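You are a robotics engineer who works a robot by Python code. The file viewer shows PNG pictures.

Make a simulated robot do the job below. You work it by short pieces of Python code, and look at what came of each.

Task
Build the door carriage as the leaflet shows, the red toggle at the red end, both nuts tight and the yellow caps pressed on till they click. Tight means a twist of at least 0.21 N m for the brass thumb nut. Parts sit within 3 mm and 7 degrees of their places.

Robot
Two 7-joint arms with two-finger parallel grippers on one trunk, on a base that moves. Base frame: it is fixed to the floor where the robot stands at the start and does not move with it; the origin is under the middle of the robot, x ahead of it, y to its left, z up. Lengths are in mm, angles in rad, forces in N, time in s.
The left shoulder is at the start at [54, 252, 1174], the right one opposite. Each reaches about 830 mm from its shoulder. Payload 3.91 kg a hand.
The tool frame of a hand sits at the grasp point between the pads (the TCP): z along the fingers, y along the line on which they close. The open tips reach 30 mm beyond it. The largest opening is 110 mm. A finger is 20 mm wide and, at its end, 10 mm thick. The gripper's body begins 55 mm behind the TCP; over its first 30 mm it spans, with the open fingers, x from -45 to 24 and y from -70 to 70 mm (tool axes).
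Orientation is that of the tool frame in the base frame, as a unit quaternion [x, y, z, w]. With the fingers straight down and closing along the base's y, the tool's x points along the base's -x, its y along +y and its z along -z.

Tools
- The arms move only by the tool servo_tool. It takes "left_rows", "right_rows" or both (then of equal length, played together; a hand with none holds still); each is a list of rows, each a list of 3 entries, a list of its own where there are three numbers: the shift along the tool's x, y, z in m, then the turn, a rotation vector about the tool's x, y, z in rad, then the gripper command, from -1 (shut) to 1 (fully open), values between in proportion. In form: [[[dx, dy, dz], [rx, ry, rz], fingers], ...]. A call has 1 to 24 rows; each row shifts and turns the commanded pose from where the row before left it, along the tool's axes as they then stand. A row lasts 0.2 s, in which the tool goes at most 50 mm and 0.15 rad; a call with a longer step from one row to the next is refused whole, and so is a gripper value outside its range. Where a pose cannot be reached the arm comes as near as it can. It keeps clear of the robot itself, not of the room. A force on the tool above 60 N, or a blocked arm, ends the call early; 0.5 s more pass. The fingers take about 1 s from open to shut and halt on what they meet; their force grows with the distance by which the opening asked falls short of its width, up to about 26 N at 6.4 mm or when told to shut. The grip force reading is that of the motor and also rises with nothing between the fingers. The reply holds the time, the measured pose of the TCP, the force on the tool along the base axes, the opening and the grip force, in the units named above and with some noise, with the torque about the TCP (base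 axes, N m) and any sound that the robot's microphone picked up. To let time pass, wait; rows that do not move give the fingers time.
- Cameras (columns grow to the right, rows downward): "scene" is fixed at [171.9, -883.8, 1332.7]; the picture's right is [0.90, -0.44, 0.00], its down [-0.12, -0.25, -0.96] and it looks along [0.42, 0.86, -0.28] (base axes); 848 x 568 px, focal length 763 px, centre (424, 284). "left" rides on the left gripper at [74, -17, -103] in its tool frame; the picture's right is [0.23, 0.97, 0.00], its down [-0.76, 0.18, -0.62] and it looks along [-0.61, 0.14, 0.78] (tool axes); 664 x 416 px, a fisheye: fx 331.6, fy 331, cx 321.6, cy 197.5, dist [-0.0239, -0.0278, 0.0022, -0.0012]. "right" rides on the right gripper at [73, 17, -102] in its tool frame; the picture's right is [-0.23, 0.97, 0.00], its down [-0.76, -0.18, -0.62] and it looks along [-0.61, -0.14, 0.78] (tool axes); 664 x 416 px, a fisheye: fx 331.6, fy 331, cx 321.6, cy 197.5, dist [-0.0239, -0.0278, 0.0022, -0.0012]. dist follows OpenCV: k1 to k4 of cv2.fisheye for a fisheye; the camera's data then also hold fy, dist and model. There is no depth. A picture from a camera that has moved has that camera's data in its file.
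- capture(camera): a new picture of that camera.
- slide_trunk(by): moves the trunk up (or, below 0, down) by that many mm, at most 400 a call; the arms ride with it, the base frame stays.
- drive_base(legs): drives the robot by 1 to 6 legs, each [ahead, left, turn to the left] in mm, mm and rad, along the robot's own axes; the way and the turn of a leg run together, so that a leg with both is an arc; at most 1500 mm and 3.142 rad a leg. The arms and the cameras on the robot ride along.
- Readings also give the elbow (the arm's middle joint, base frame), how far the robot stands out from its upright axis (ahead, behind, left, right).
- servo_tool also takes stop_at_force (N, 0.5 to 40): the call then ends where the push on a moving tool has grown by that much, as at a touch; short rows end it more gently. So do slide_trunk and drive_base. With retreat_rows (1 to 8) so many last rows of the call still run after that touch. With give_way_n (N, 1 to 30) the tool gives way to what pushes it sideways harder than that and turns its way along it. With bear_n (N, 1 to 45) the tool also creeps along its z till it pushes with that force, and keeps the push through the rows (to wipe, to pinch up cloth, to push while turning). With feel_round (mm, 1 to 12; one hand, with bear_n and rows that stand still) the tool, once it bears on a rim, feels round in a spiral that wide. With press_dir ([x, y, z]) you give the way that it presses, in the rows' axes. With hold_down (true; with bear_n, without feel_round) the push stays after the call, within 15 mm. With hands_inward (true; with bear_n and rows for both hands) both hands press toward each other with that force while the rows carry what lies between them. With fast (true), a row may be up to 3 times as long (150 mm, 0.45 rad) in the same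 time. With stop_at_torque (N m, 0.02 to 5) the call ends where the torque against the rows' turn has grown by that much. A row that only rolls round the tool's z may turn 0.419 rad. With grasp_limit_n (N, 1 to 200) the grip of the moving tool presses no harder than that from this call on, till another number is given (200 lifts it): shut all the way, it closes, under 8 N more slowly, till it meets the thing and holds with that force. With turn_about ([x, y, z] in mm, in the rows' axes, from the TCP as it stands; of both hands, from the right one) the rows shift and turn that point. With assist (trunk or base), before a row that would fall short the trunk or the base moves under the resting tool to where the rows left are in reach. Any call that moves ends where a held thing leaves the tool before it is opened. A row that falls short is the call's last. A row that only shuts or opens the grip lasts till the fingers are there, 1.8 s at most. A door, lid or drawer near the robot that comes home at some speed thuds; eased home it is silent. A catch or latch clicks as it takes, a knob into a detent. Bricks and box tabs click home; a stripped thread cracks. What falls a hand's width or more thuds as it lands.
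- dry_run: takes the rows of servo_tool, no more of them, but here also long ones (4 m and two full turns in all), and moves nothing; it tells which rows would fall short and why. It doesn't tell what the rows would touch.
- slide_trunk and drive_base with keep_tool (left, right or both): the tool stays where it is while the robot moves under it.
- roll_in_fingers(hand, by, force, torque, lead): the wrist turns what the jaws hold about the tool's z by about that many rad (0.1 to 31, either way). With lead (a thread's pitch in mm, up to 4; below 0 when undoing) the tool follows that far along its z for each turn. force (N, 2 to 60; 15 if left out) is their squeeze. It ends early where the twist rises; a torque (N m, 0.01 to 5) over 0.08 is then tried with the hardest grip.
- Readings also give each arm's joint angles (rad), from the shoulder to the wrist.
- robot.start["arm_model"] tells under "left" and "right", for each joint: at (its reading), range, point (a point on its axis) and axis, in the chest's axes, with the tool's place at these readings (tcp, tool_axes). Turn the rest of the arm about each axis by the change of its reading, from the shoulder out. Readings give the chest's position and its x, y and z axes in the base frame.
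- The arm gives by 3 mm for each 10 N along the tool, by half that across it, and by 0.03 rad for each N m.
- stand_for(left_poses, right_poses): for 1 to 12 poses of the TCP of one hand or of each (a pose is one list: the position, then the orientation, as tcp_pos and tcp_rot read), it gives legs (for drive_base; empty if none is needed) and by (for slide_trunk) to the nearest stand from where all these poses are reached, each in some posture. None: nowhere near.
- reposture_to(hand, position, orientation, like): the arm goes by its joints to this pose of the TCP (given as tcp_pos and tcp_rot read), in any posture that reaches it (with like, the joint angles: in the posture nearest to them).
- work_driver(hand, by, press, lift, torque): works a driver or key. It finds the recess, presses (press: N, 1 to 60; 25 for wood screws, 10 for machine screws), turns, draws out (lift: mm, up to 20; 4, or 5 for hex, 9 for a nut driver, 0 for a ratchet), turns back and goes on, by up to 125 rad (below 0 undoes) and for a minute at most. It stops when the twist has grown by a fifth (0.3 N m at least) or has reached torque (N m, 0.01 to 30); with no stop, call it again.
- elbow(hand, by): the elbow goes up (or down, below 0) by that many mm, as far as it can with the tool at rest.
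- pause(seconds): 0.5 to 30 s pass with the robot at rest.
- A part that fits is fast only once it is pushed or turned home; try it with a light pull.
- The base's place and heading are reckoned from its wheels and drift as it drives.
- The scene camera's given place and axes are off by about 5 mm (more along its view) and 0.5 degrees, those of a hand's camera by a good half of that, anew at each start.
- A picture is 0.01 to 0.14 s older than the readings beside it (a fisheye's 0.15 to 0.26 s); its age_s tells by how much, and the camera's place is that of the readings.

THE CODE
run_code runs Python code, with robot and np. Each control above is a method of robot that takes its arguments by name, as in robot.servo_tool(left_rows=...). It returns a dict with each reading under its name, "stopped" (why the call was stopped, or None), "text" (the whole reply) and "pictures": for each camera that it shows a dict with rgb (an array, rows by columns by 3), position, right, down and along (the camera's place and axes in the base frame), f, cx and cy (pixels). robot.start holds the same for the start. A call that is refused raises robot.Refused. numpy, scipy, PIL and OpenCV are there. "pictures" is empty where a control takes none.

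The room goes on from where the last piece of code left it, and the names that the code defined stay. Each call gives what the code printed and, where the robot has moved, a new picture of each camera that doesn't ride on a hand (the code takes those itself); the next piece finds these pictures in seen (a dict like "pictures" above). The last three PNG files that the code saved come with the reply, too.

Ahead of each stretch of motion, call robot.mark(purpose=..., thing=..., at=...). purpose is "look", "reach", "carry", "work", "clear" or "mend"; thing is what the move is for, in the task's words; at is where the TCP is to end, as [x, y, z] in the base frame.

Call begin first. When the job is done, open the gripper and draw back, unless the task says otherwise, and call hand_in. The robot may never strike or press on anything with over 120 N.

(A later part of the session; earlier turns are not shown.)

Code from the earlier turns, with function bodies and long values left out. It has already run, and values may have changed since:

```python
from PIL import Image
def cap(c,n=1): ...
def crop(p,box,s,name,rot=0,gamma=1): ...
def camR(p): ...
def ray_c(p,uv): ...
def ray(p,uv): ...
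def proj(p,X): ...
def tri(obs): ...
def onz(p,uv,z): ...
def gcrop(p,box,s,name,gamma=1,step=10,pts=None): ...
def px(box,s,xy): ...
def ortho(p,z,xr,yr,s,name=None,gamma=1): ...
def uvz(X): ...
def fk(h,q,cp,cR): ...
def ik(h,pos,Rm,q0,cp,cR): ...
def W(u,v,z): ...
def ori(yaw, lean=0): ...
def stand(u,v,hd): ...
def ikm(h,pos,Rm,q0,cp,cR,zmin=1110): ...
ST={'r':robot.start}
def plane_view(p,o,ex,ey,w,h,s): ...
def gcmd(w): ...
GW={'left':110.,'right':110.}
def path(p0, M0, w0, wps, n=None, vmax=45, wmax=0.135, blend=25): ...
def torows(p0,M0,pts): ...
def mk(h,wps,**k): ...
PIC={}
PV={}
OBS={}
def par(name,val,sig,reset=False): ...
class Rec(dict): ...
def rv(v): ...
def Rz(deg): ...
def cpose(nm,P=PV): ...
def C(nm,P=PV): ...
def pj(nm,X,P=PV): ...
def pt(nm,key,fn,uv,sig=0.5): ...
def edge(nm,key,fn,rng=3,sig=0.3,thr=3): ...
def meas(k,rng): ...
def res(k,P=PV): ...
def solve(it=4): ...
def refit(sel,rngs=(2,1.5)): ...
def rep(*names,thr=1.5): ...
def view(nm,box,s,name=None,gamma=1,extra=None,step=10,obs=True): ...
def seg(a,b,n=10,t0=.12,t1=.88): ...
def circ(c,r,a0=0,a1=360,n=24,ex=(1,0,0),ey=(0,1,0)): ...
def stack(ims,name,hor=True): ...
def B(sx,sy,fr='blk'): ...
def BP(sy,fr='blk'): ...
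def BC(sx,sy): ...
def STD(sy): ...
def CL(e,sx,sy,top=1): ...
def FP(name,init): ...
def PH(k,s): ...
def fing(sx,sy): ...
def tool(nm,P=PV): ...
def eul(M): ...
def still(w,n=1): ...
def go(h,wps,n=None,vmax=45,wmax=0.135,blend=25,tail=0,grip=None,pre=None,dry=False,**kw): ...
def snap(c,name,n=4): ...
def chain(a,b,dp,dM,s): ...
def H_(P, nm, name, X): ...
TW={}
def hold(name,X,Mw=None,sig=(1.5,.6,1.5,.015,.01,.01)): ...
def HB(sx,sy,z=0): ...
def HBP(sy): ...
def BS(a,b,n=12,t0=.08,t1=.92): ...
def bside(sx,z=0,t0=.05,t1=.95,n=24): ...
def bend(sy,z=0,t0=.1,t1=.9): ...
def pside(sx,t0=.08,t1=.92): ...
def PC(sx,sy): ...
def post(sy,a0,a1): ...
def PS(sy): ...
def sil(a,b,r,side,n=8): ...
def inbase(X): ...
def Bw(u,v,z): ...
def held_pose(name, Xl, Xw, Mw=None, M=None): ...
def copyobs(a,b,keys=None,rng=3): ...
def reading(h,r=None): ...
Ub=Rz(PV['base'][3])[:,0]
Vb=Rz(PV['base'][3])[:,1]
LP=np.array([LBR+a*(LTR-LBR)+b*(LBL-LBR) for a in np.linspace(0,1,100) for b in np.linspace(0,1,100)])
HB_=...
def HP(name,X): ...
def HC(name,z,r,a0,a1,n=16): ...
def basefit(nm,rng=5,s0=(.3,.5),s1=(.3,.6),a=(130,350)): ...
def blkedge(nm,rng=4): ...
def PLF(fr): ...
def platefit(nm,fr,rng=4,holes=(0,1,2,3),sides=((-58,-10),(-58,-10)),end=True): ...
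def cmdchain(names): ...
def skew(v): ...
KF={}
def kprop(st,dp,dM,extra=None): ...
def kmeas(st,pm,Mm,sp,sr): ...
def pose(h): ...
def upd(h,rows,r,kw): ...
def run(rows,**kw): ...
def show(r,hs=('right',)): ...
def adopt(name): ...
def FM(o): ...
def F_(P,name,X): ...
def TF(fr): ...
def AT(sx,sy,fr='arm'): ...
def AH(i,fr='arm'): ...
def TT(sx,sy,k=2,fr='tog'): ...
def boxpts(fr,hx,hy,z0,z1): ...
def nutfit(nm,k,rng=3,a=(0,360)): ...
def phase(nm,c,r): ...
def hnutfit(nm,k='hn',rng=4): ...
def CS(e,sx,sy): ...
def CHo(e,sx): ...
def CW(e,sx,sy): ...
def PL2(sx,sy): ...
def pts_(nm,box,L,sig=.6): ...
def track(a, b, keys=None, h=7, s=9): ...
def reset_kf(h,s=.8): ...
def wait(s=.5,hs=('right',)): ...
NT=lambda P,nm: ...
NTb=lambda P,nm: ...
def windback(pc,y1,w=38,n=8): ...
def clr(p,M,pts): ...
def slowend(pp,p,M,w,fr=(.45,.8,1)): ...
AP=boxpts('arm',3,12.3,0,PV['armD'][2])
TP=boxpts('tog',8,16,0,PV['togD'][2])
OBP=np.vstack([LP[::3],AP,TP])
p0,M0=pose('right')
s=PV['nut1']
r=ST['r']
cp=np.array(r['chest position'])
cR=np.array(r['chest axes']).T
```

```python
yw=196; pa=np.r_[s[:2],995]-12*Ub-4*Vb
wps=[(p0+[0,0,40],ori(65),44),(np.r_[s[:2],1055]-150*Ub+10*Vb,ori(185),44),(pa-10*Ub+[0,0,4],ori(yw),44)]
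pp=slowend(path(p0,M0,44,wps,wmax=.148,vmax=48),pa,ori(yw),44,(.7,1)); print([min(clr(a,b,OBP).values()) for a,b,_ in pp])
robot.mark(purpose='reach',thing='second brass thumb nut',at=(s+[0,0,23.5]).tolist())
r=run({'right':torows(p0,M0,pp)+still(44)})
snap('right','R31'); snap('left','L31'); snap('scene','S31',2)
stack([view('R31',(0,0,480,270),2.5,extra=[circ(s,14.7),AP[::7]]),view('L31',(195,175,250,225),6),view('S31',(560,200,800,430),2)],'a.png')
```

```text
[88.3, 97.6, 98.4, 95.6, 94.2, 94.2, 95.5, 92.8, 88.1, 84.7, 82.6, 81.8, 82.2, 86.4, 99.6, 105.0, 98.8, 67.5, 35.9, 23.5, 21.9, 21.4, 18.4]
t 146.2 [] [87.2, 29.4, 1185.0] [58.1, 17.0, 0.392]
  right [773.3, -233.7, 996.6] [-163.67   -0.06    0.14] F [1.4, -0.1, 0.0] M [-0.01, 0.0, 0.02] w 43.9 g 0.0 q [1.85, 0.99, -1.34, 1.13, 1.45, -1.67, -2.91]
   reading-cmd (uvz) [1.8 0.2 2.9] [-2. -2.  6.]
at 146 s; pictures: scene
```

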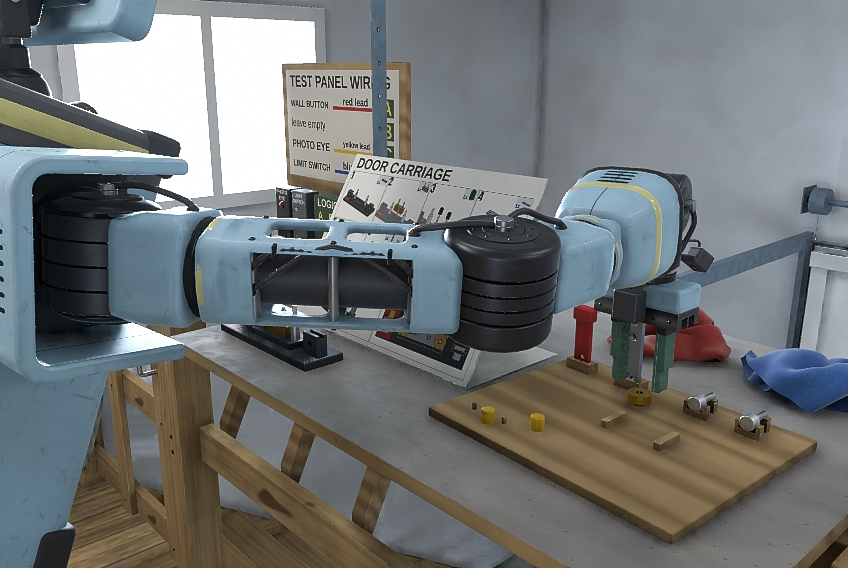

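```python
nutfit('R31','nut1',5); refit(lambda k:k[0]=='R31',(4,2,1.5)); adopt('R31'); rep('nut1','m_right','d_R31',thr=2)
stack([view('R31',(0,0,420,270),2.5,extra=[AP[::7]]),view('L31',(195,175,250,225),5),view('S31',(580,220,740,420),2.5)],'a.png')
```

```text
est [ 773.87 -234.3   997.15] [-163.69   -0.09    0.13] actual-cmd (uvz) [ 0.46 -0.07  0.59]
nut1 [781.28, -228.88, 950.54] +- [0.4, 0.41, 0.63]
m_right [69.259, 16.411, -100.3832, -0.0047, -0.0042, -0.0017] +- [0.317, 0.198, 0.484, 0.001, 0.002, 0.001]
d_R31 [0.6651, 0.4718, -0.7204, 0.0003, -0.0005, -0.0004] +- [0.504, 0.428, 0.642, 0.003, 0.003, 0.003]
bad: []
at 146 s; pictures: a.png
```

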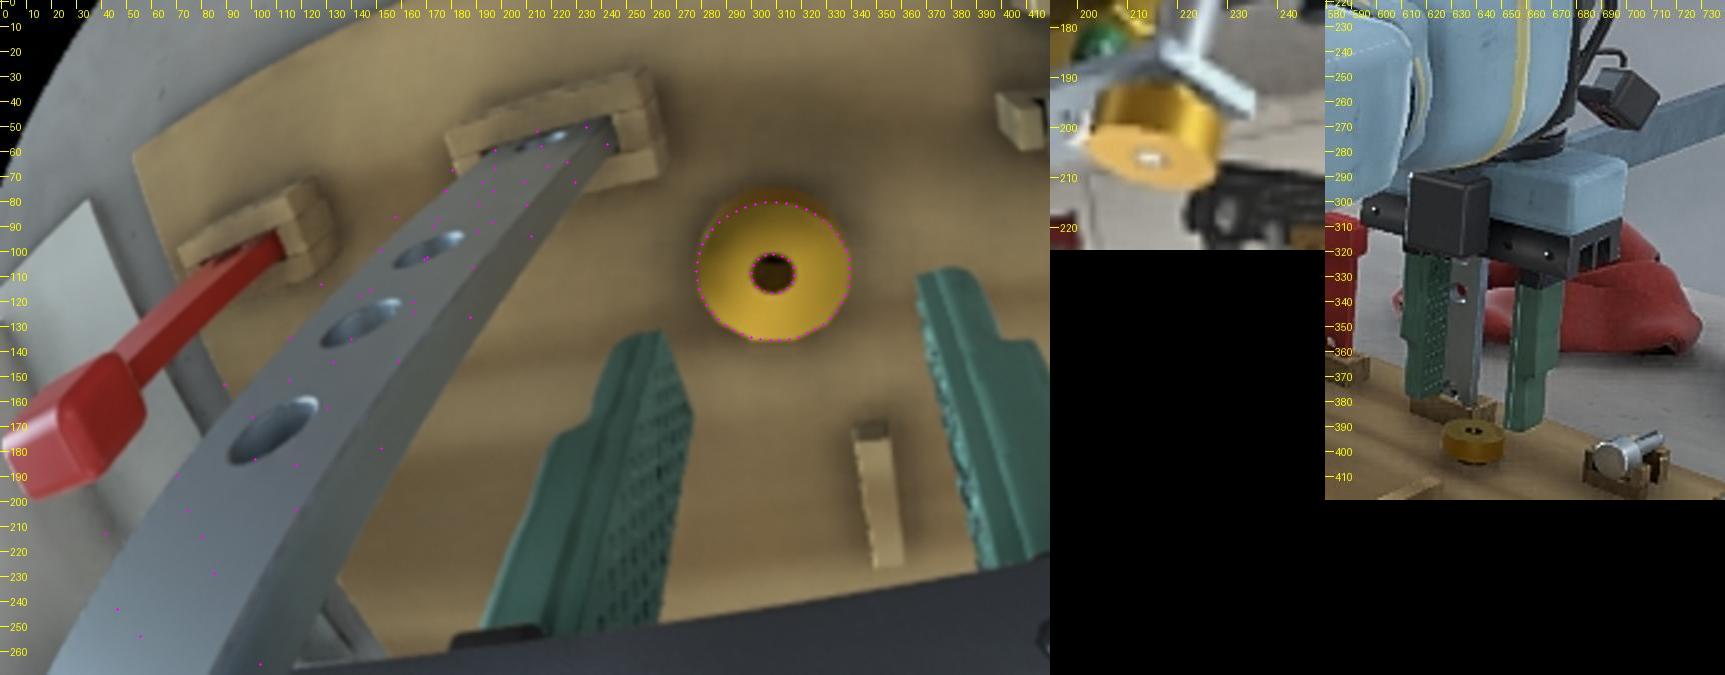

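```python
def AHb(i,fr='arm'): return lambda P,nm:TF(fr)(P,nm,[P['armD'][0],0,0 if i==0 else P['armD'][3]+(i-1)*P['armD'][4]])
def AE(sx,sy,z0,z1,fr='arm'): return lambda P,nm:TF(fr)(P,nm,seg([sx*P['armD'][0],sy*P['armD'][1],z0],[sx*P['armD'][0],sy*P['armD'][1],z1],16,0,1))
pts_('R31',((0,0),2.5),[(AHb(1),(428,249)),(AHb(2),(361,323)),(AHb(3),(273,430))],1)
solve(3); edge('R31','ae1',AE(1,1,8,100),4,.5); edge('R31','ae2',AE(-1,-1,8,100),5,.5); edge('R31','ae3',AE(1,-1,50,105),4,.5); edge('R31','te1',AE(1,1,8,45,'tog'),4,.5); edge('R31','te2',AE(-1,-1,8,45,'tog'),4,.5)
refit(lambda k:k[0]=='R31',(3,2)); adopt('R31'); rep('arm','armD','tog',thr=2)
AP=boxpts('arm',3,12.3,0,PV['armD'][2]); s=PV['nut1']; print(clr(s+[0,0,23.3],ori(196),AP))
r=go('right',[(s+[0,0,23.3],ori(196),40)],n=5,stop_at_force=3,tail=1)
if r['stopped'] is None:
    r=run({'right':still(0,2)})
    par('hn2',[0,0,23.3,0,0,0],[1.5,.4,.8,.005,.005,.001],True)
    snap('right','R32'); hnutfit('R32','hn2',5); refit(lambda k:k[0]=='R32',(3,2)); rep('hn2',thr=2)
    view('R32',(0,0,420,270),2,'a.png')
```

```text
est [ 773.9  -234.3   997.22] [-163.72   -0.05    0.14] actual-cmd (uvz) [ 0.55 -0.05  0.63]
arm [805.83, -186.21, 952.05, 13.1, -0.0, -0.0] +- [0.49, 0.51, 0.82, 0.52, 0.0, 0.0]
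armD [2.96, 12.23, 132.54, 53.32, 19.99, 11.0, 4.3] +- [0.07, 0.19, 0.67, 0.67, 0.24, 1.5, 0.5]
tog [787.82, -108.06, 952.25, 12.96, -0.0, 0.0] +- [0.59, 0.84, 1.16, 0.58, 0.01, 0.01]
bad: [(('R2', 't2'), 2.1)]
{'body': 7.4, 'body2': 5.4, 'cam': 28.4, 'wrist': 24.2, 'flange': 5.6}
t 147.8 [] [87.3, 29.5, 1185.0] [58.1, 17.0, 0.392]
  right [781.1, -229.5, 972.3] [-163.65   -0.04    0.13] F [0.2, -0.6, 0.4] M [0.01, -0.01, 0.02] w 40.8 g 0.0 q [1.81, 0.96, -1.34, 1.08, 1.44, -1.62, -2.93]
   reading-cmd (uvz) [-0.3  0.4 -0.9] [-2. -1.  6.]
t 148.6 [] [87.2, 29.4, 1185.0] [58.1, 17.0, 0.392]
  right [781.1, -229.6, 972.4] [-164.2    -0.04    0.19] F [0.4, 0.6, 0.1] M [0.02, -0.02, -0.02] w 27.9 g 26.0 q [1.81, 0.96, -1.34, 1.08, 1.44, -1.62, -2.92]
   reading-cmd (uvz) [-0.3  0.  -0.3] [-3. -1. -5.]
hn2 [-0.38, -0.16, 22.05, -0.0, -0.0, 0.0] +- [0.34, 0.14, 0.56, 0.0, 0.0, 0.0]
bad: [(('R2', 't2'), 2.1)]
at 149 s; pictures: scene, a.png
```

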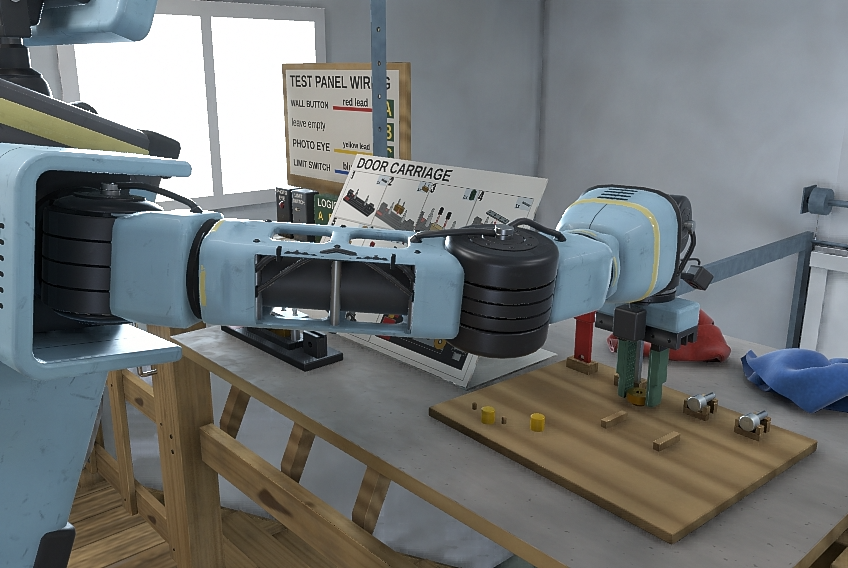

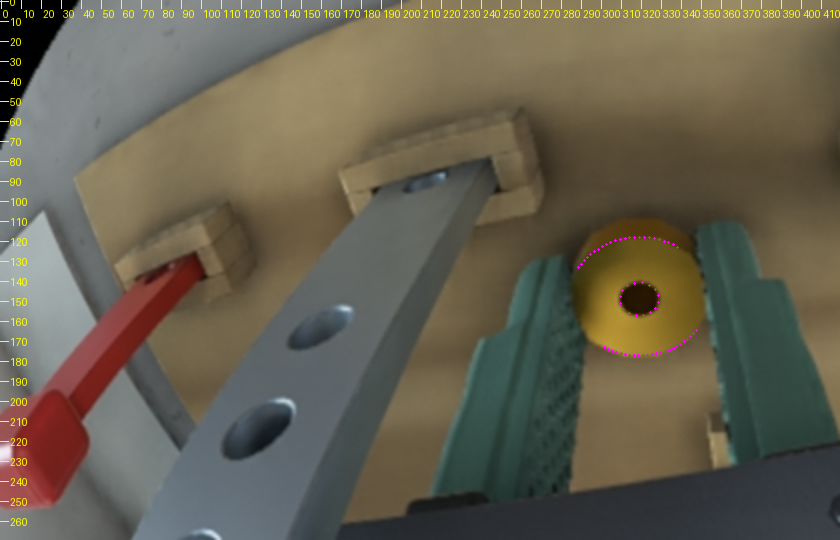

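```python
TP=boxpts('tog',8,16,0,PV['togD'][2]); OBP=np.vstack([LP[::3],AP,TP])
p0,M0=pose('right'); M=ori(226); p,M=held_pose('hn2',[0,0,-15],STD(-1)(PV,0)+[0,0,9],M=M)
pl=p0+[0,0,14]
wps=[(pl+[0,0,25]-40*Ub-4*Vb,M0,0),(p0+[0,0,80]-150*Ub+10*Vb,M0,0),(p+[0,0,22]-50*Vb,ori(224),0),(p+[0,0,14],M,0)]
pp=[(p0+[0,0,5],M0,0),(pl,M0,0)]+slowend(path(pl,M0,0,wps,blend=20),p,M,0); print(len(pp),[min(clr(a,b,OBP).values()) for a,b,_ in pp])
rows=torows(p0,M0,pp)+still(0); d=robot.dry_run(right_rows=rows)['text']; print(d); assert d.startswith('every')
robot.mark(purpose='carry',thing='second brass thumb nut',at=(p-[0,0,17]).tolist())
r=run({'right':rows})
snap('right','R33'); snap('left','L33'); TW['L33']='R33'; track('R26','R33'); solve(2); edge('R33','s+b',bside(1,1,.05,.6),3); hnutfit('R33','hn2',2); refit(lambda k:k[0]=='R33'); adopt('R33'); rep('hn2','d_R33',thr=2)
print(inbase(H_(PV,'R33','hn2',[0,0,-15])))
ex=[circ(STD(s)(PV,0),3.2,n=8) for s in(1,-1)]+[CL(-1,sx,sy)(PV,0) for sx in(1,-1) for sy in(1,-1)]+[BC(sx,-1)(PV,0) for sx in(1,-1)]+[CHo(-1,1)(PV,0)]
view('R33',(270,60,470,190),6,'a.png',gamma=.65,extra=ex)
```

```text
21 [5.5, 5.5, 15.9, 26.2, 37.8, 70.2, 96.4, 100.2, 90.5, 72.8, 69.7, 73.3, 77.9, 82.9, 88.1, 92.7, 91.4, 90.5, 87.3, 84.8, 83.4]
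every row is in reach
t 153.1 [] [87.6, 30.2, 1183.7] [58.1, 17.0, 0.392]
  right [465.4, 154.1, 1043.1] [-133.9     0.07   -0.01] F [0.0, 0.2, -0.6] M [-0.02, 0.0, -0.03] w 27.9 g 26.1 q [2.0, 0.33, -1.44, 1.81, 1.64, -1.7, -2.06]
   reading-cmd (uvz) [ 0.3 -0.1  0.5] [-1.  1.  2.]
tracked 6
est [ 464.99  154.65 1044.75] [-133.81    0.02   -0.03] actual-cmd (uvz) [0.12 0.19 1.19]
hn2 [-0.44, -0.17, 22.14, -0.0, -0.0, 0.0] +- [0.31, 0.12, 0.52, 0.0, 0.0, 0.0]
d_R33 [-0.4223, 0.0837, 1.2835, 0.0008, -0.0002, 0.0015] +- [0.366, 0.444, 0.474, 0.002, 0.002, 0.002]
bad: [(('R2', 't2'), 2.1)]
[ -0.23 -47.92  73.48]
at 153 s; pictures: scene, a.png
```

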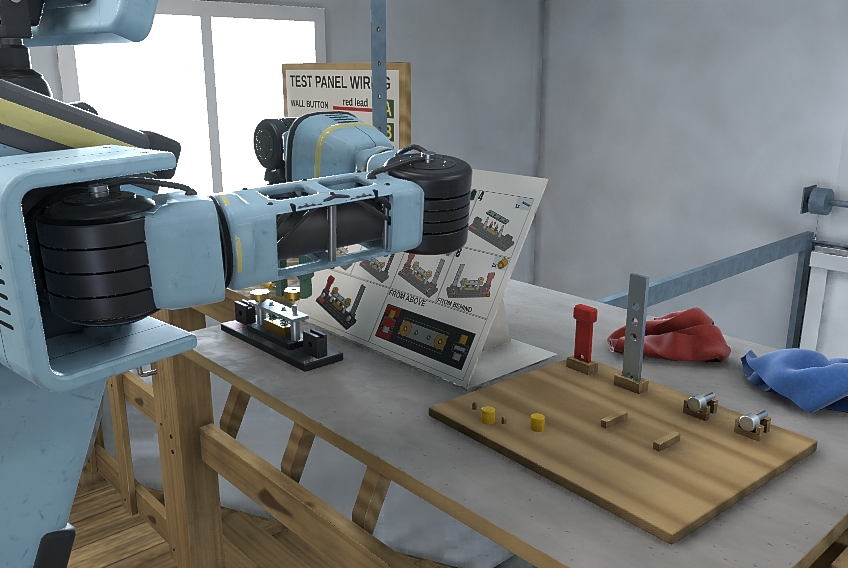

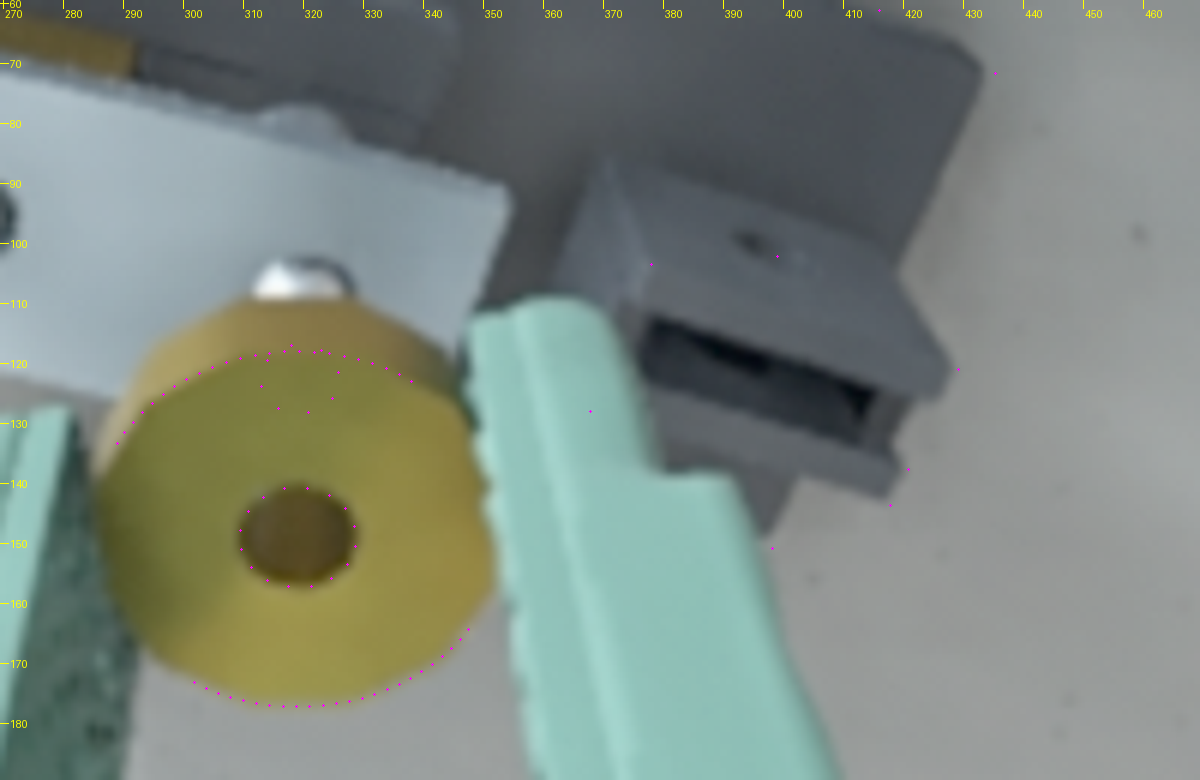

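```python
pts_('R33',((270,60),6),[(BC(1,-1),(988,68)),(CL(-1,1,-1),(956,363)),(CS(-1,1,-1),(941,400)),(CS(-1,-1,-1),(906,466)),(CL(-1,-1,-1),(887,502)),(BC(-1,-1),(766,540)),(CL(-1,1,1),(648,262)),(CL(-1,1,1,0),(607,152)),(CHo(-1,1),(772,250)),(PL2(1,-1),(515,200)),(CW(-1,1,1),(655,312)),(CW(-1,1,-1),(882,385))],.5)
solve(3); adopt('R33'); print(inbase(H_(PV,'R33','hn2',[0,0,-15])))
p0,M0=pose('right'); p,M=held_pose('hn2',[0,0,-15],STD(-1)(PV,0),M=M0)
pts=[(p+[0,0,z],M,0) for z in(7,4,1.5,-1,-3,-5,-7,-8.5)]
r=run({'right':torows(p0,M0,pts)},stop_at_force=4)
zb=inbase(pose('right')[0])[2]-PV['hn2'][2]-15; print('nut bottom',zb)
if zb<57:
    robot.mark(purpose='work',thing='second brass thumb nut',at=(pose('right')[0]-[0,0,6]).tolist())
    r=robot.servo_tool(right_rows=still(0,2)+[[[0,0,0],[0,0,0.38],-1]]*11,bear_n=4,turn_about=[float(PV['hn2'][0]),0.,0.],stop_at_torque=0.25); show(r); 
    r=wait(); reset_kf('right'); print(r['right_elbow'])
    snap('right','R34'); snap('left','L34')
    ex=[circ(STD(s)(PV,0),3.2,n=8) for s in(1,-1)]+[CL(e,sx,sy)(PV,0) for e in(1,-1) for sx in(1,-1) for sy in(1,-1)]+[BC(sx,sy)(PV,0) for sx in(1,-1) for sy in(1,-1)]+[CHo(e,-1)(PV,0) for e in(1,-1)]
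    view('R34',(170,90,400,240),6,'a.png',gamma=.65,extra=ex)
```

```text
est [ 464.91  154.44 1045.33] [-133.86   -0.      0.06] actual-cmd (uvz) [-0.03  0.03  1.71]
[ -0.34 -48.17  74.03]
t 154.9 ["stopped in row 7 (right hand): the force on the tool changed by as much as was asked; the commanded pose now lies on the row's line, as far along as the tool got"] [87.5, 30.2, 1183.7] [58.1, 17.0, 0.392]
  right [465.3, 155.0, 1031.8] [-133.86    0.13   -0.03] F [-0.6, 0.1, -0.8] M [0.0, 0.0, -0.03] w 27.9 g 25.9 q [1.98, 0.33, -1.45, 1.82, 1.62, -1.69, -2.06]
   reading-cmd (uvz) [-0.3  0.5  5.5] [-1.  2.  1.]
nut bottom 61.171187659018216
at 155 s; pictures: scene
```

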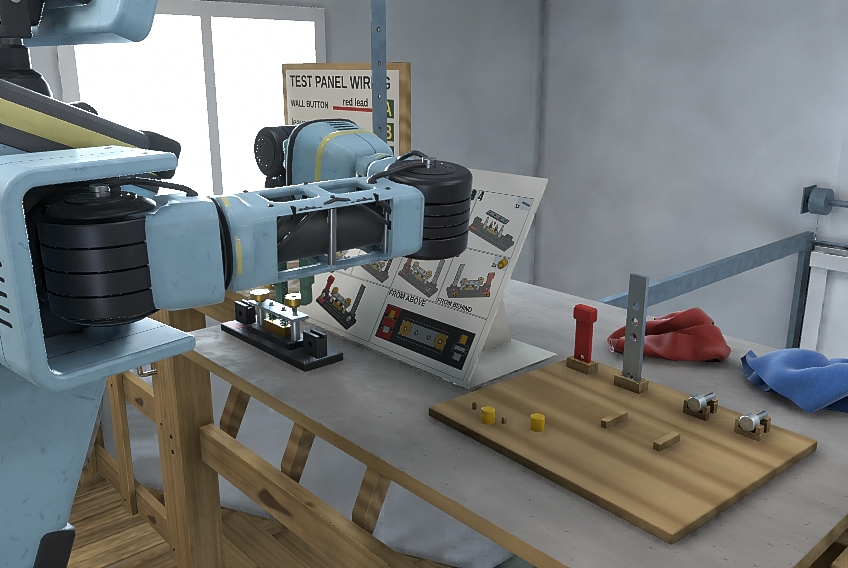

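```python
snap('right','R34'); track('R33','R34'); solve(2); hnutfit('R34','hn2',2); refit(lambda k:k[0]=='R34'); adopt('R34'); rep('hn2','d_R34',thr=2)
print(inbase(H_(PV,'R34','hn2',[0,0,-15])))
ex=[H_(PV,'R34','hn2',circ([0,0,-10],14.7)),circ(STD(-1)(PV,0),3.2,n=8)]
ex2=[H_(PV,'R27','hn',circ([0,0,-10],14.7))]
stack([view('R34',(270,80,400,190),5,gamma=.65,extra=ex),view('R27',(270,80,400,190),5,gamma=.65,extra=ex2)],'a.png')
```

```text
tracked 15
est [ 465.37  154.65 1032.64] [-133.84    0.06    0.  ] actual-cmd (uvz) [ 0.03 -0.01  0.  ]
hn2 [-0.51, -0.17, 22.19, -0.0, -0.0, 0.0] +- [0.3, 0.12, 0.5, 0.0, 0.0, 0.0]
d_R34 [0.537, -0.4175, 0.1658, 0.0005, -0.0013, 0.0004] +- [0.332, 0.404, 0.462, 0.002, 0.003, 0.002]
bad: [(('R2', 't2'), 2.1), (('L3', 'm218_511'), 2.0), (('R28', 'm664_140'), 2.0), (('R33', 'm655_312'), 3.2), (('R33', 'm882_385'), 4.6), (('R34', 'm655_312'), 2.2), (('R34', 'm882_385'), 3.5)]
[  0.1  -48.15  61.29]
at 155 s; pictures: a.png
```

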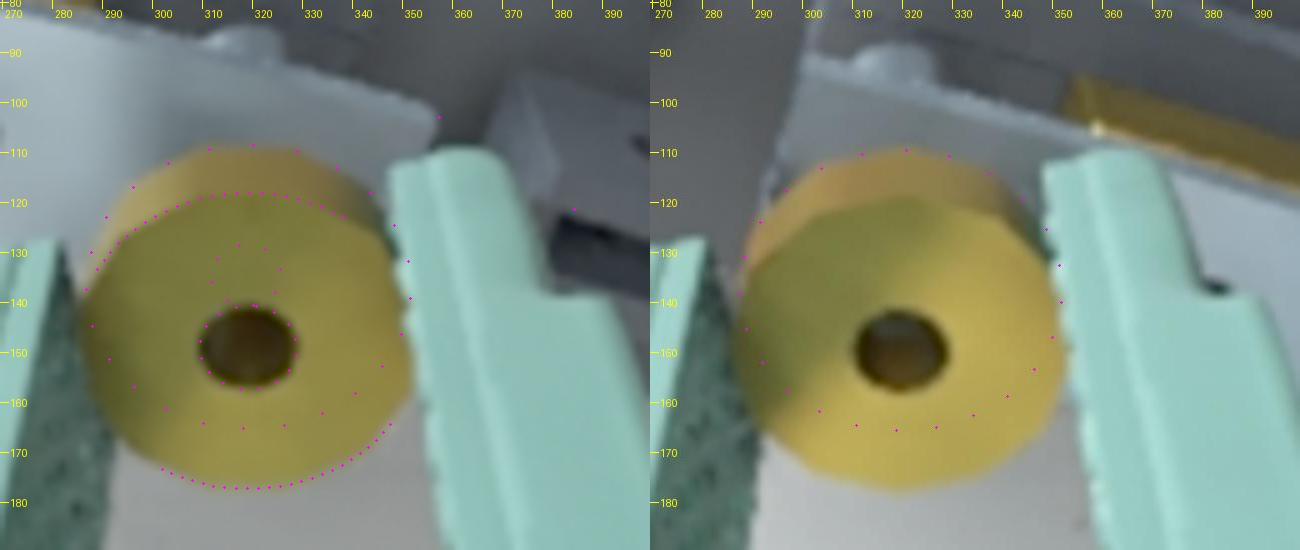

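```python
for k in list(OBS):
    if k[1] in('m664_140','m655_312','m882_385','m458_299','m707_188'): del OBS[k]
z0=reading('right')[0]
r=robot.servo_tool(right_rows=still(0,3),bear_n=6,feel_round=2); show(r); reset_kf('right'); print((reading('right')[0]-z0)@Rz(16.3))
```

```text
t 172.6 ['the right tool went since the first touch: [-0.8, -0.6, -0.4]'] [88.1, 30.8, 1184.2] [58.2, 17.0, 0.392]
  right [463.7, 154.3, 1024.7] [-133.6    -1.33   -0.01] F [9.4, 7.1, 3.9] M [0.21, -0.18, -0.02] w 28.3 g 25.9 q [1.94, 0.34, -1.43, 1.85, 1.56, -1.7, -2.05]
[-1.313 -0.862 -7.528]
at 173 s; pictures: scene
```

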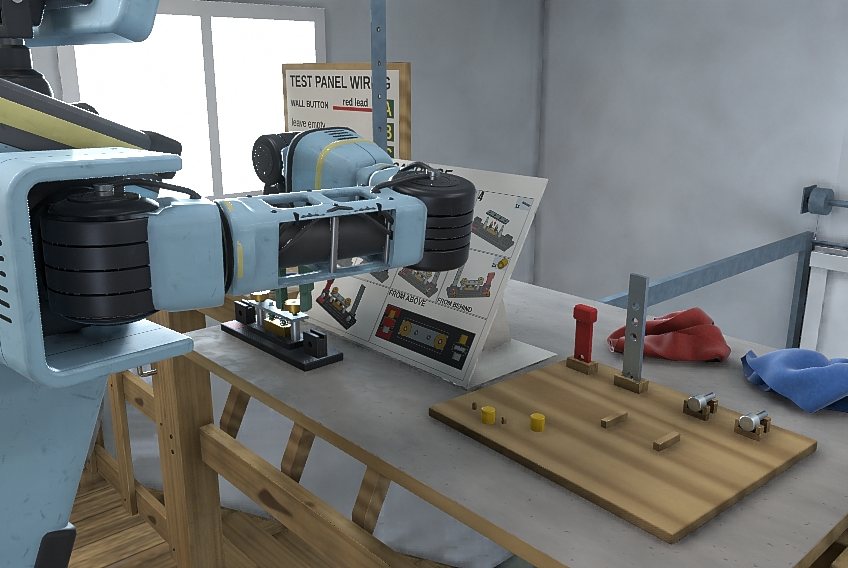

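```python
M0=ori(226.15); r=robot.servo_tool(right_rows=[[(M0.T@np.array([1.6,1.2,0])/1000).tolist(),[0,0,0],-1]]+still(0,2)); show(r); reset_kf('right'); print((reading('right')[0]-z0)@Rz(16.3))
snap('right','R35'); track('R34','R35'); snap('left','L35'); copyobs('L3','L35',['s-b','e+b','e-']); solve(3); adopt('R35'); print(inbase(tool('R35')[0])); rep('d_R35','d_L35',thr=2)
a=PIC['L35']['rgb'].astype(float); b=PIC['L33']['rgb'].astype(float)
stack([view('R35',(250,60,450,200),4,gamma=.65,extra=[circ(Bw(0,-48,68.5),14.7)]),Image.fromarray(np.clip(128+2*(a-b),0,255).astype(np.uint8)[40:240,80:380]).resize((750,500))],'a.png')
```

```text
t 173.3 [] [87.7, 30.4, 1184.2] [58.1, 17.0, 0.392]
  right [464.1, 154.3, 1024.5] [-133.6    -1.4    -0.14] F [8.0, 5.2, 3.3] M [0.05, -0.21, 0.01] w 28.3 g 26.2 q [1.94, 0.34, -1.43, 1.85, 1.56, -1.69, -2.05]
[-1.345 -0.766 -7.797]
tracked 12
est [ 464.25  154.16 1024.12] [-133.6    -1.42   -0.08] actual-cmd (uvz) [ 0.01  0.   -0.01]
[ -0.51 -48.1   89.89]
d_R35 [0.492, 0.202, -0.5617, -0.0005, -0.001, -0.0001] +- [0.348, 0.443, 0.498, 0.003, 0.003, 0.002]
d_L35 [0.0843, 0.0029, 0.2531, 0.0024, 0.001, 0.0021] +- [0.622, 0.566, 0.616, 0.002, 0.002, 0.002]
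bad: [(('R2', 't2'), 2.1), (('L3', 'm218_511'), 2.0)]
at 173 s; pictures: scene, a.png
```

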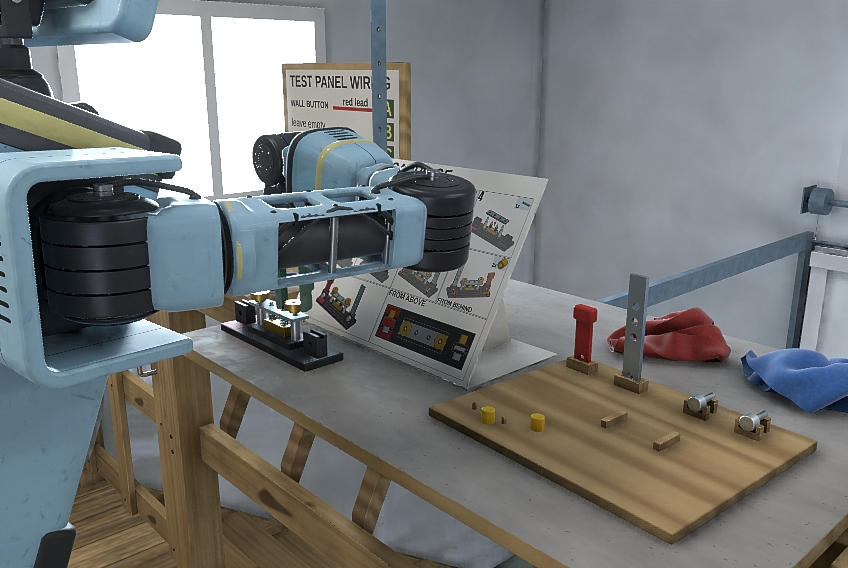

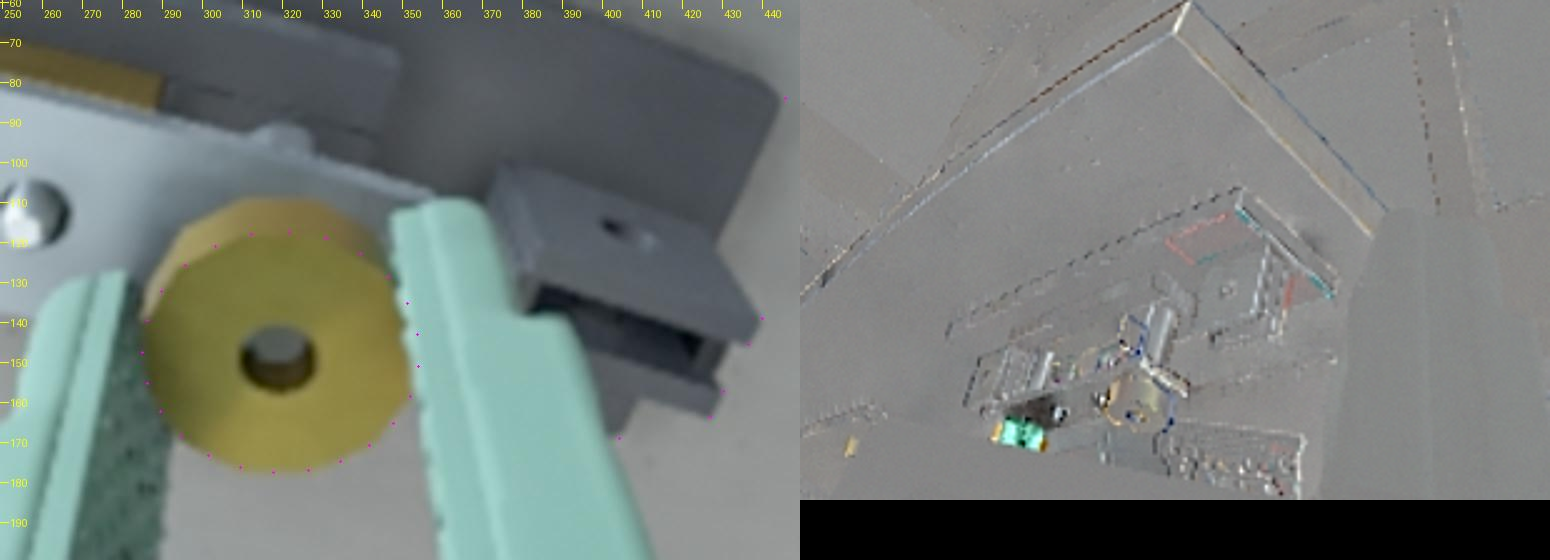

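```python
r=robot.servo_tool(right_rows=still(42,3)); show(r); reset_kf('right'); GW['right']=42
snap('right','R36'); track('R35','R36',s=14); solve(3); adopt('R36'); print(inbase(tool('R36')[0])); rep('d_R36',thr=2.2)
view('R36',(230,60,450,200),3,'a.png',gamma=.65,extra=[circ(Bw(0,-48,68.5),14.7)])
```

```text
t 175.2 [] [87.5, 29.7, 1184.4] [58.1, 17.0, 0.392]
  right [464.1, 154.4, 1024.6] [-133.57   -1.34   -0.14] F [0.3, 0.4, 0.7] M [0.0, -0.01, 0.01] w 41.8 g 0.0 q [1.94, 0.34, -1.43, 1.85, 1.56, -1.69, -2.05]
tracked 9
est [ 464.24  154.21 1024.33] [-133.59   -1.36   -0.11] actual-cmd (uvz) [ 0.01  0.   -0.01]
[ -0.47 -48.03  90.05]
d_R36 [0.4751, 0.2584, -0.4967, -0.0002, -0.0007, -0.0004] +- [0.383, 0.474, 0.564, 0.003, 0.003, 0.002]
bad: []
at 175 s; pictures: scene, a.png
```

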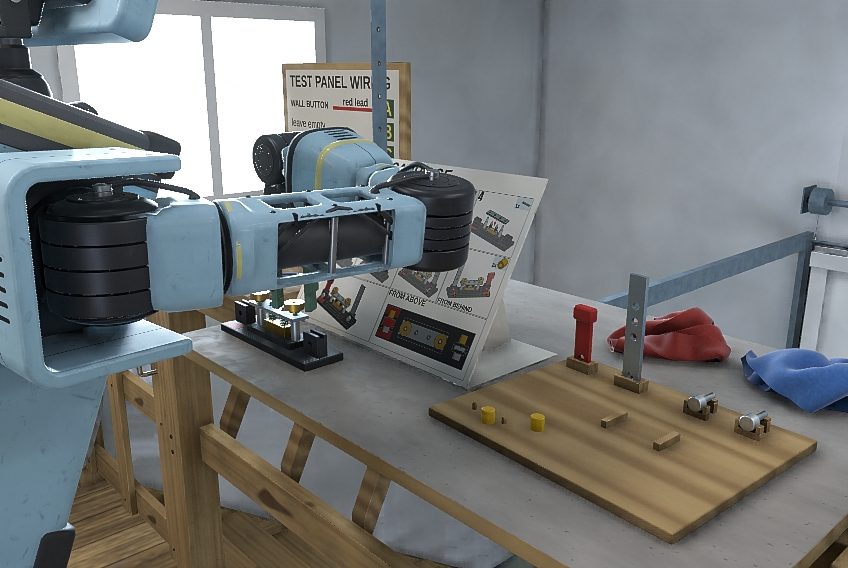

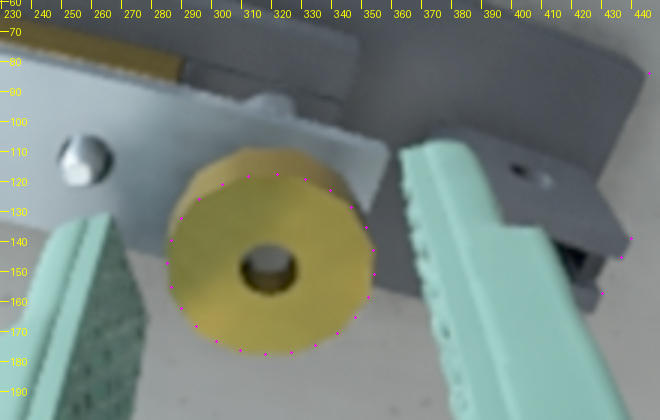

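```python
robot.mark(purpose='work',thing='second brass thumb nut',at=Bw(0,-48,87).tolist())
r=go('right',[(Bw(0,-48,68.3+23.8),ori(226),37)],n=2,tail=1); print(inbase(reading('right')[0]))
```

```text
t 175.8 [] [87.5, 29.8, 1184.4] [58.1, 17.0, 0.392]
  right [461.8, 152.0, 1023.4] [-134.19    0.94    0.01] F [0.1, -0.3, 0.1] M [-0.01, 0.02, -0.02] w 37.1 g 0.2 q [1.94, 0.33, -1.43, 1.83, 1.59, -1.71, -2.05]
   reading-cmd (uvz) [-3.4 -1.5 -2.4] [-12.  11.  -3.]
[ -3.41 -49.54  89.69]
at 176 s; pictures: scene
```

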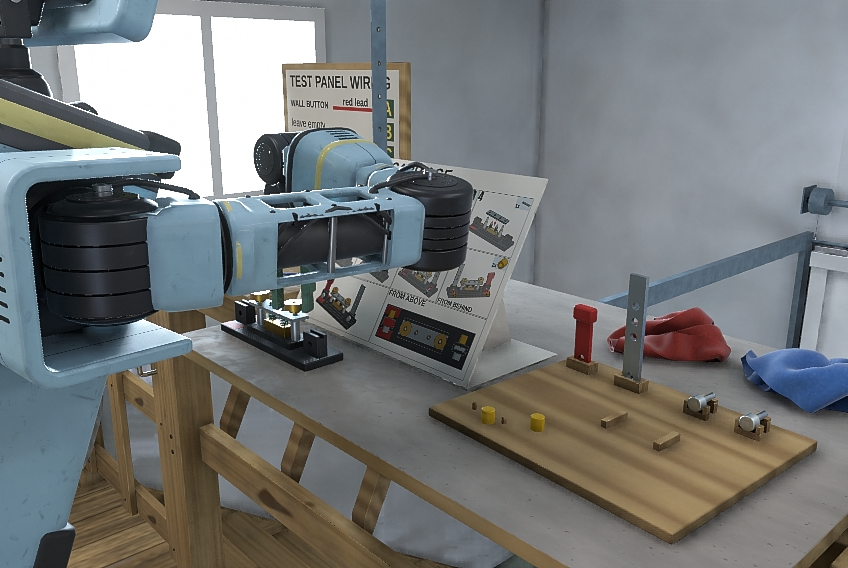

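```python
reset_kf('right'); KF['right'][1]=ori(225.9,1.25)
r=go('right',[(Bw(0,-48,68.3+23.8),ori(226),37)],n=3,tail=1); print(inbase(reading('right')[0]))
snap('right','R37'); track('R34','R37',s=10); solve(3); adopt('R37'); t,M=tool('R37'); print(inbase(t),M.T@(Bw(0,-48,68.3)-t))
```

```text
t 176.7 [] [87.5, 29.8, 1184.4] [58.1, 17.0, 0.392]
  right [465.6, 155.6, 1026.5] [-134.18   -0.27   -0.32] F [0.0, -0.7, 0.3] M [0.0, 0.02, -0.01] w 37.1 g 0.0 q [1.94, 0.33, -1.42, 1.82, 1.58, -1.7, -2.06]
   reading-cmd (uvz) [1.2 0.6 1.2] [ 7.  1. -3.]
[  1.23 -47.43  93.31]
tracked 11
est [ 464.65  154.64 1026.98] [-134.2    -0.18   -0.27] actual-cmd (uvz) [0.01 0.05 0.09]
[ -0.01 -47.76  92.7 ] [-0.188  0.333 24.403]
at 177 s; pictures: scene
```

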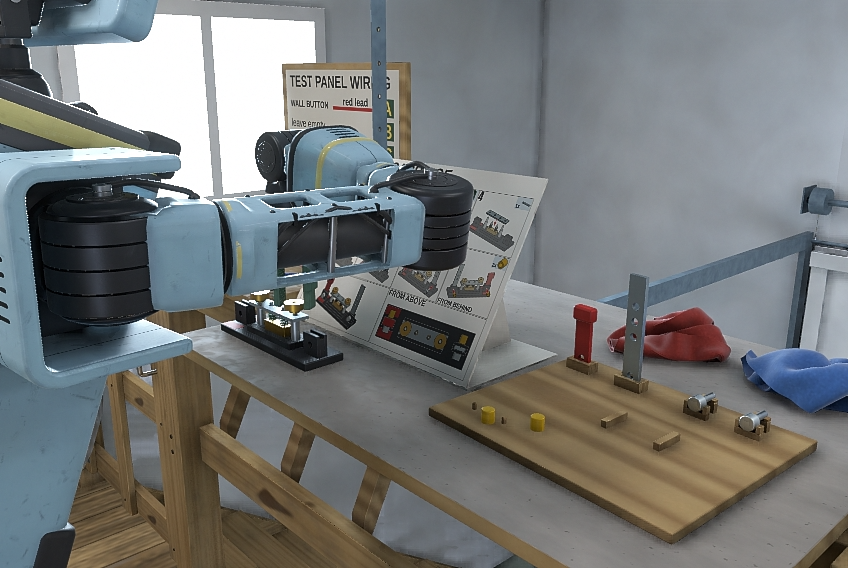

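```python
r=robot.roll_in_fingers(hand='right',by=31,force=15,torque=0.28,lead=1.25); show(r); reset_kf('right'); GW['right']=r['right_width']; print(r['right_elbow'])
snap('right','R38'); snap('left','L38')
stack([view('R38',(100,0,540,250),2.5,gamma=.65,extra=[circ(Bw(0,-48,63),14.7)]),view('L38',(140,165,250,230),5)],'a.png')
```

```text
t 242.2 ['fingers rolled: 25.587', 'strokes: 11', 'stopped: the twist at the wrist rose to the torque asked for'] [88.0, 29.8, 1182.6] [58.1, 17.0, 0.392]
  right [464.2, 153.8, 1021.1] [136.66   0.35  -0.49] F [0.2, 0.4, -0.3] M [0.0, 0.05, -0.03] w 44.1 g 0.1 q [1.73, 0.28, -1.19, 1.83, 1.42, -1.91, -0.51]
[524.0, -134.0, 1109.7]
at 242 s; pictures: scene, a.png
```

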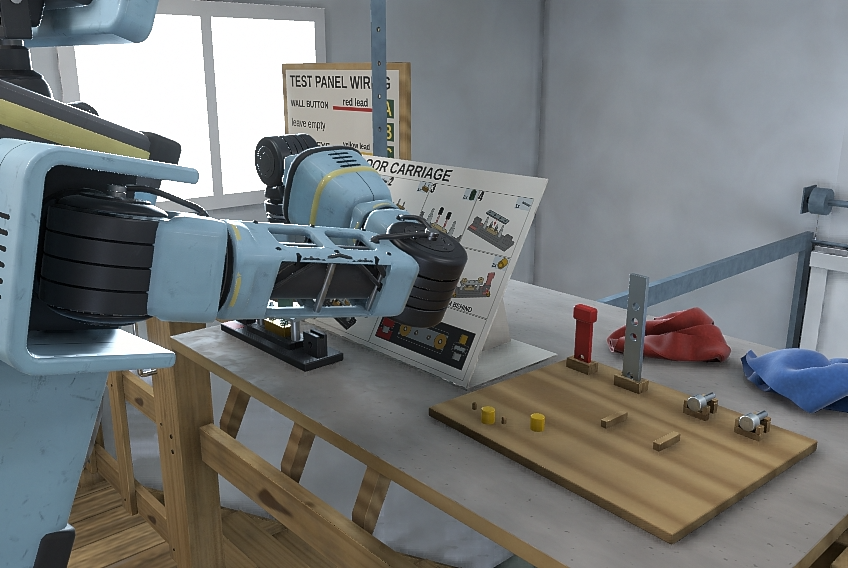

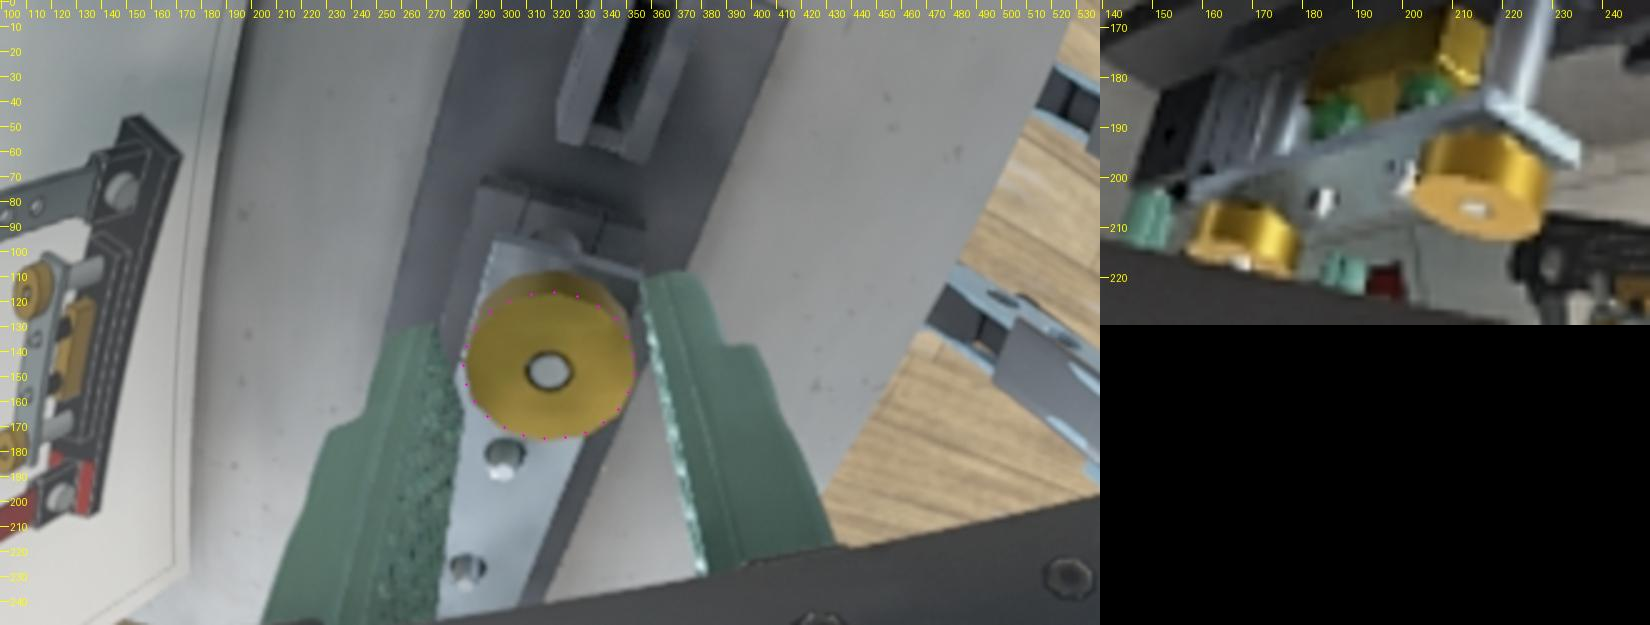

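```python
p0,M0=pose('right'); tt=F_(PV,'tog',[0,0,PV['togD'][2]]); M=ori(90+PV['tog'][3]); pa=tt+[0,0,42]
wps=[(p0+[0,0,45],ori(130),40),(Bw(70,-400,160),M,34),(pa+[0,0,12]-6*Vb-10*Ub,M,32)]
pp=slowend(path(p0,M0,44,wps),pa,M,32); print(len(pp),[min(clr(a,b,OBP).values()) for a,b,_ in pp],clr(pa,M,OBP))
rows=torows(p0,M0,pp)+still(32); d=robot.dry_run(right_rows=rows)['text']; print(d); assert d.startswith('every')
robot.mark(purpose='reach',thing='red toggle',at=(tt+[0,0,14]).tolist())
r=run({'right':rows}); print(r['right_elbow'])
snap('right','R39'); snap('left','L39')
ex=[TT(sx,sy,k)(PV,0) for sx in(1,-1) for sy in(1,-1) for k in(2,3)]+[AE(sx,-1,0,54,'tog')(PV,0)[::3] for sx in(1,-1)]+[AT(sx,sy)(PV,0) for sx in(1,-1) for sy in(1,-1)]
view('R39',(240,0,400,190),5,'a.png',gamma=.8,extra=ex)
```

```text
18 [95.2, 107.0, 103.8, 98.3, 93.0, 88.0, 83.1, 78.4, 74.9, 70.9, 61.3, 42.4, 38.8, 34.7, 33.0, 27.0, 22.3, 19.7] {'body': 27.4, 'body2': 28.3, 'cam': 69.5, 'wrist': 19.7, 'flange': 41.4}
every row is in reach
t 246.3 [] [87.0, 30.0, 1185.8] [58.1, 17.0, 0.392]
  right [789.5, -106.2, 1065.6] [102.86  -0.15  -0.07] F [-0.3, 0.3, -0.1] M [0.01, 0.01, -0.01] w 31.0 g 0.1 q [2.0, 0.68, -1.35, 0.93, 1.44, -1.78, -1.16]
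   reading-cmd (uvz) [ 1.1  0.7 -0.3] [-2. -2. -1.]
[528.6, -257.6, 1192.3]
at 246 s; pictures: scene, a.png
```

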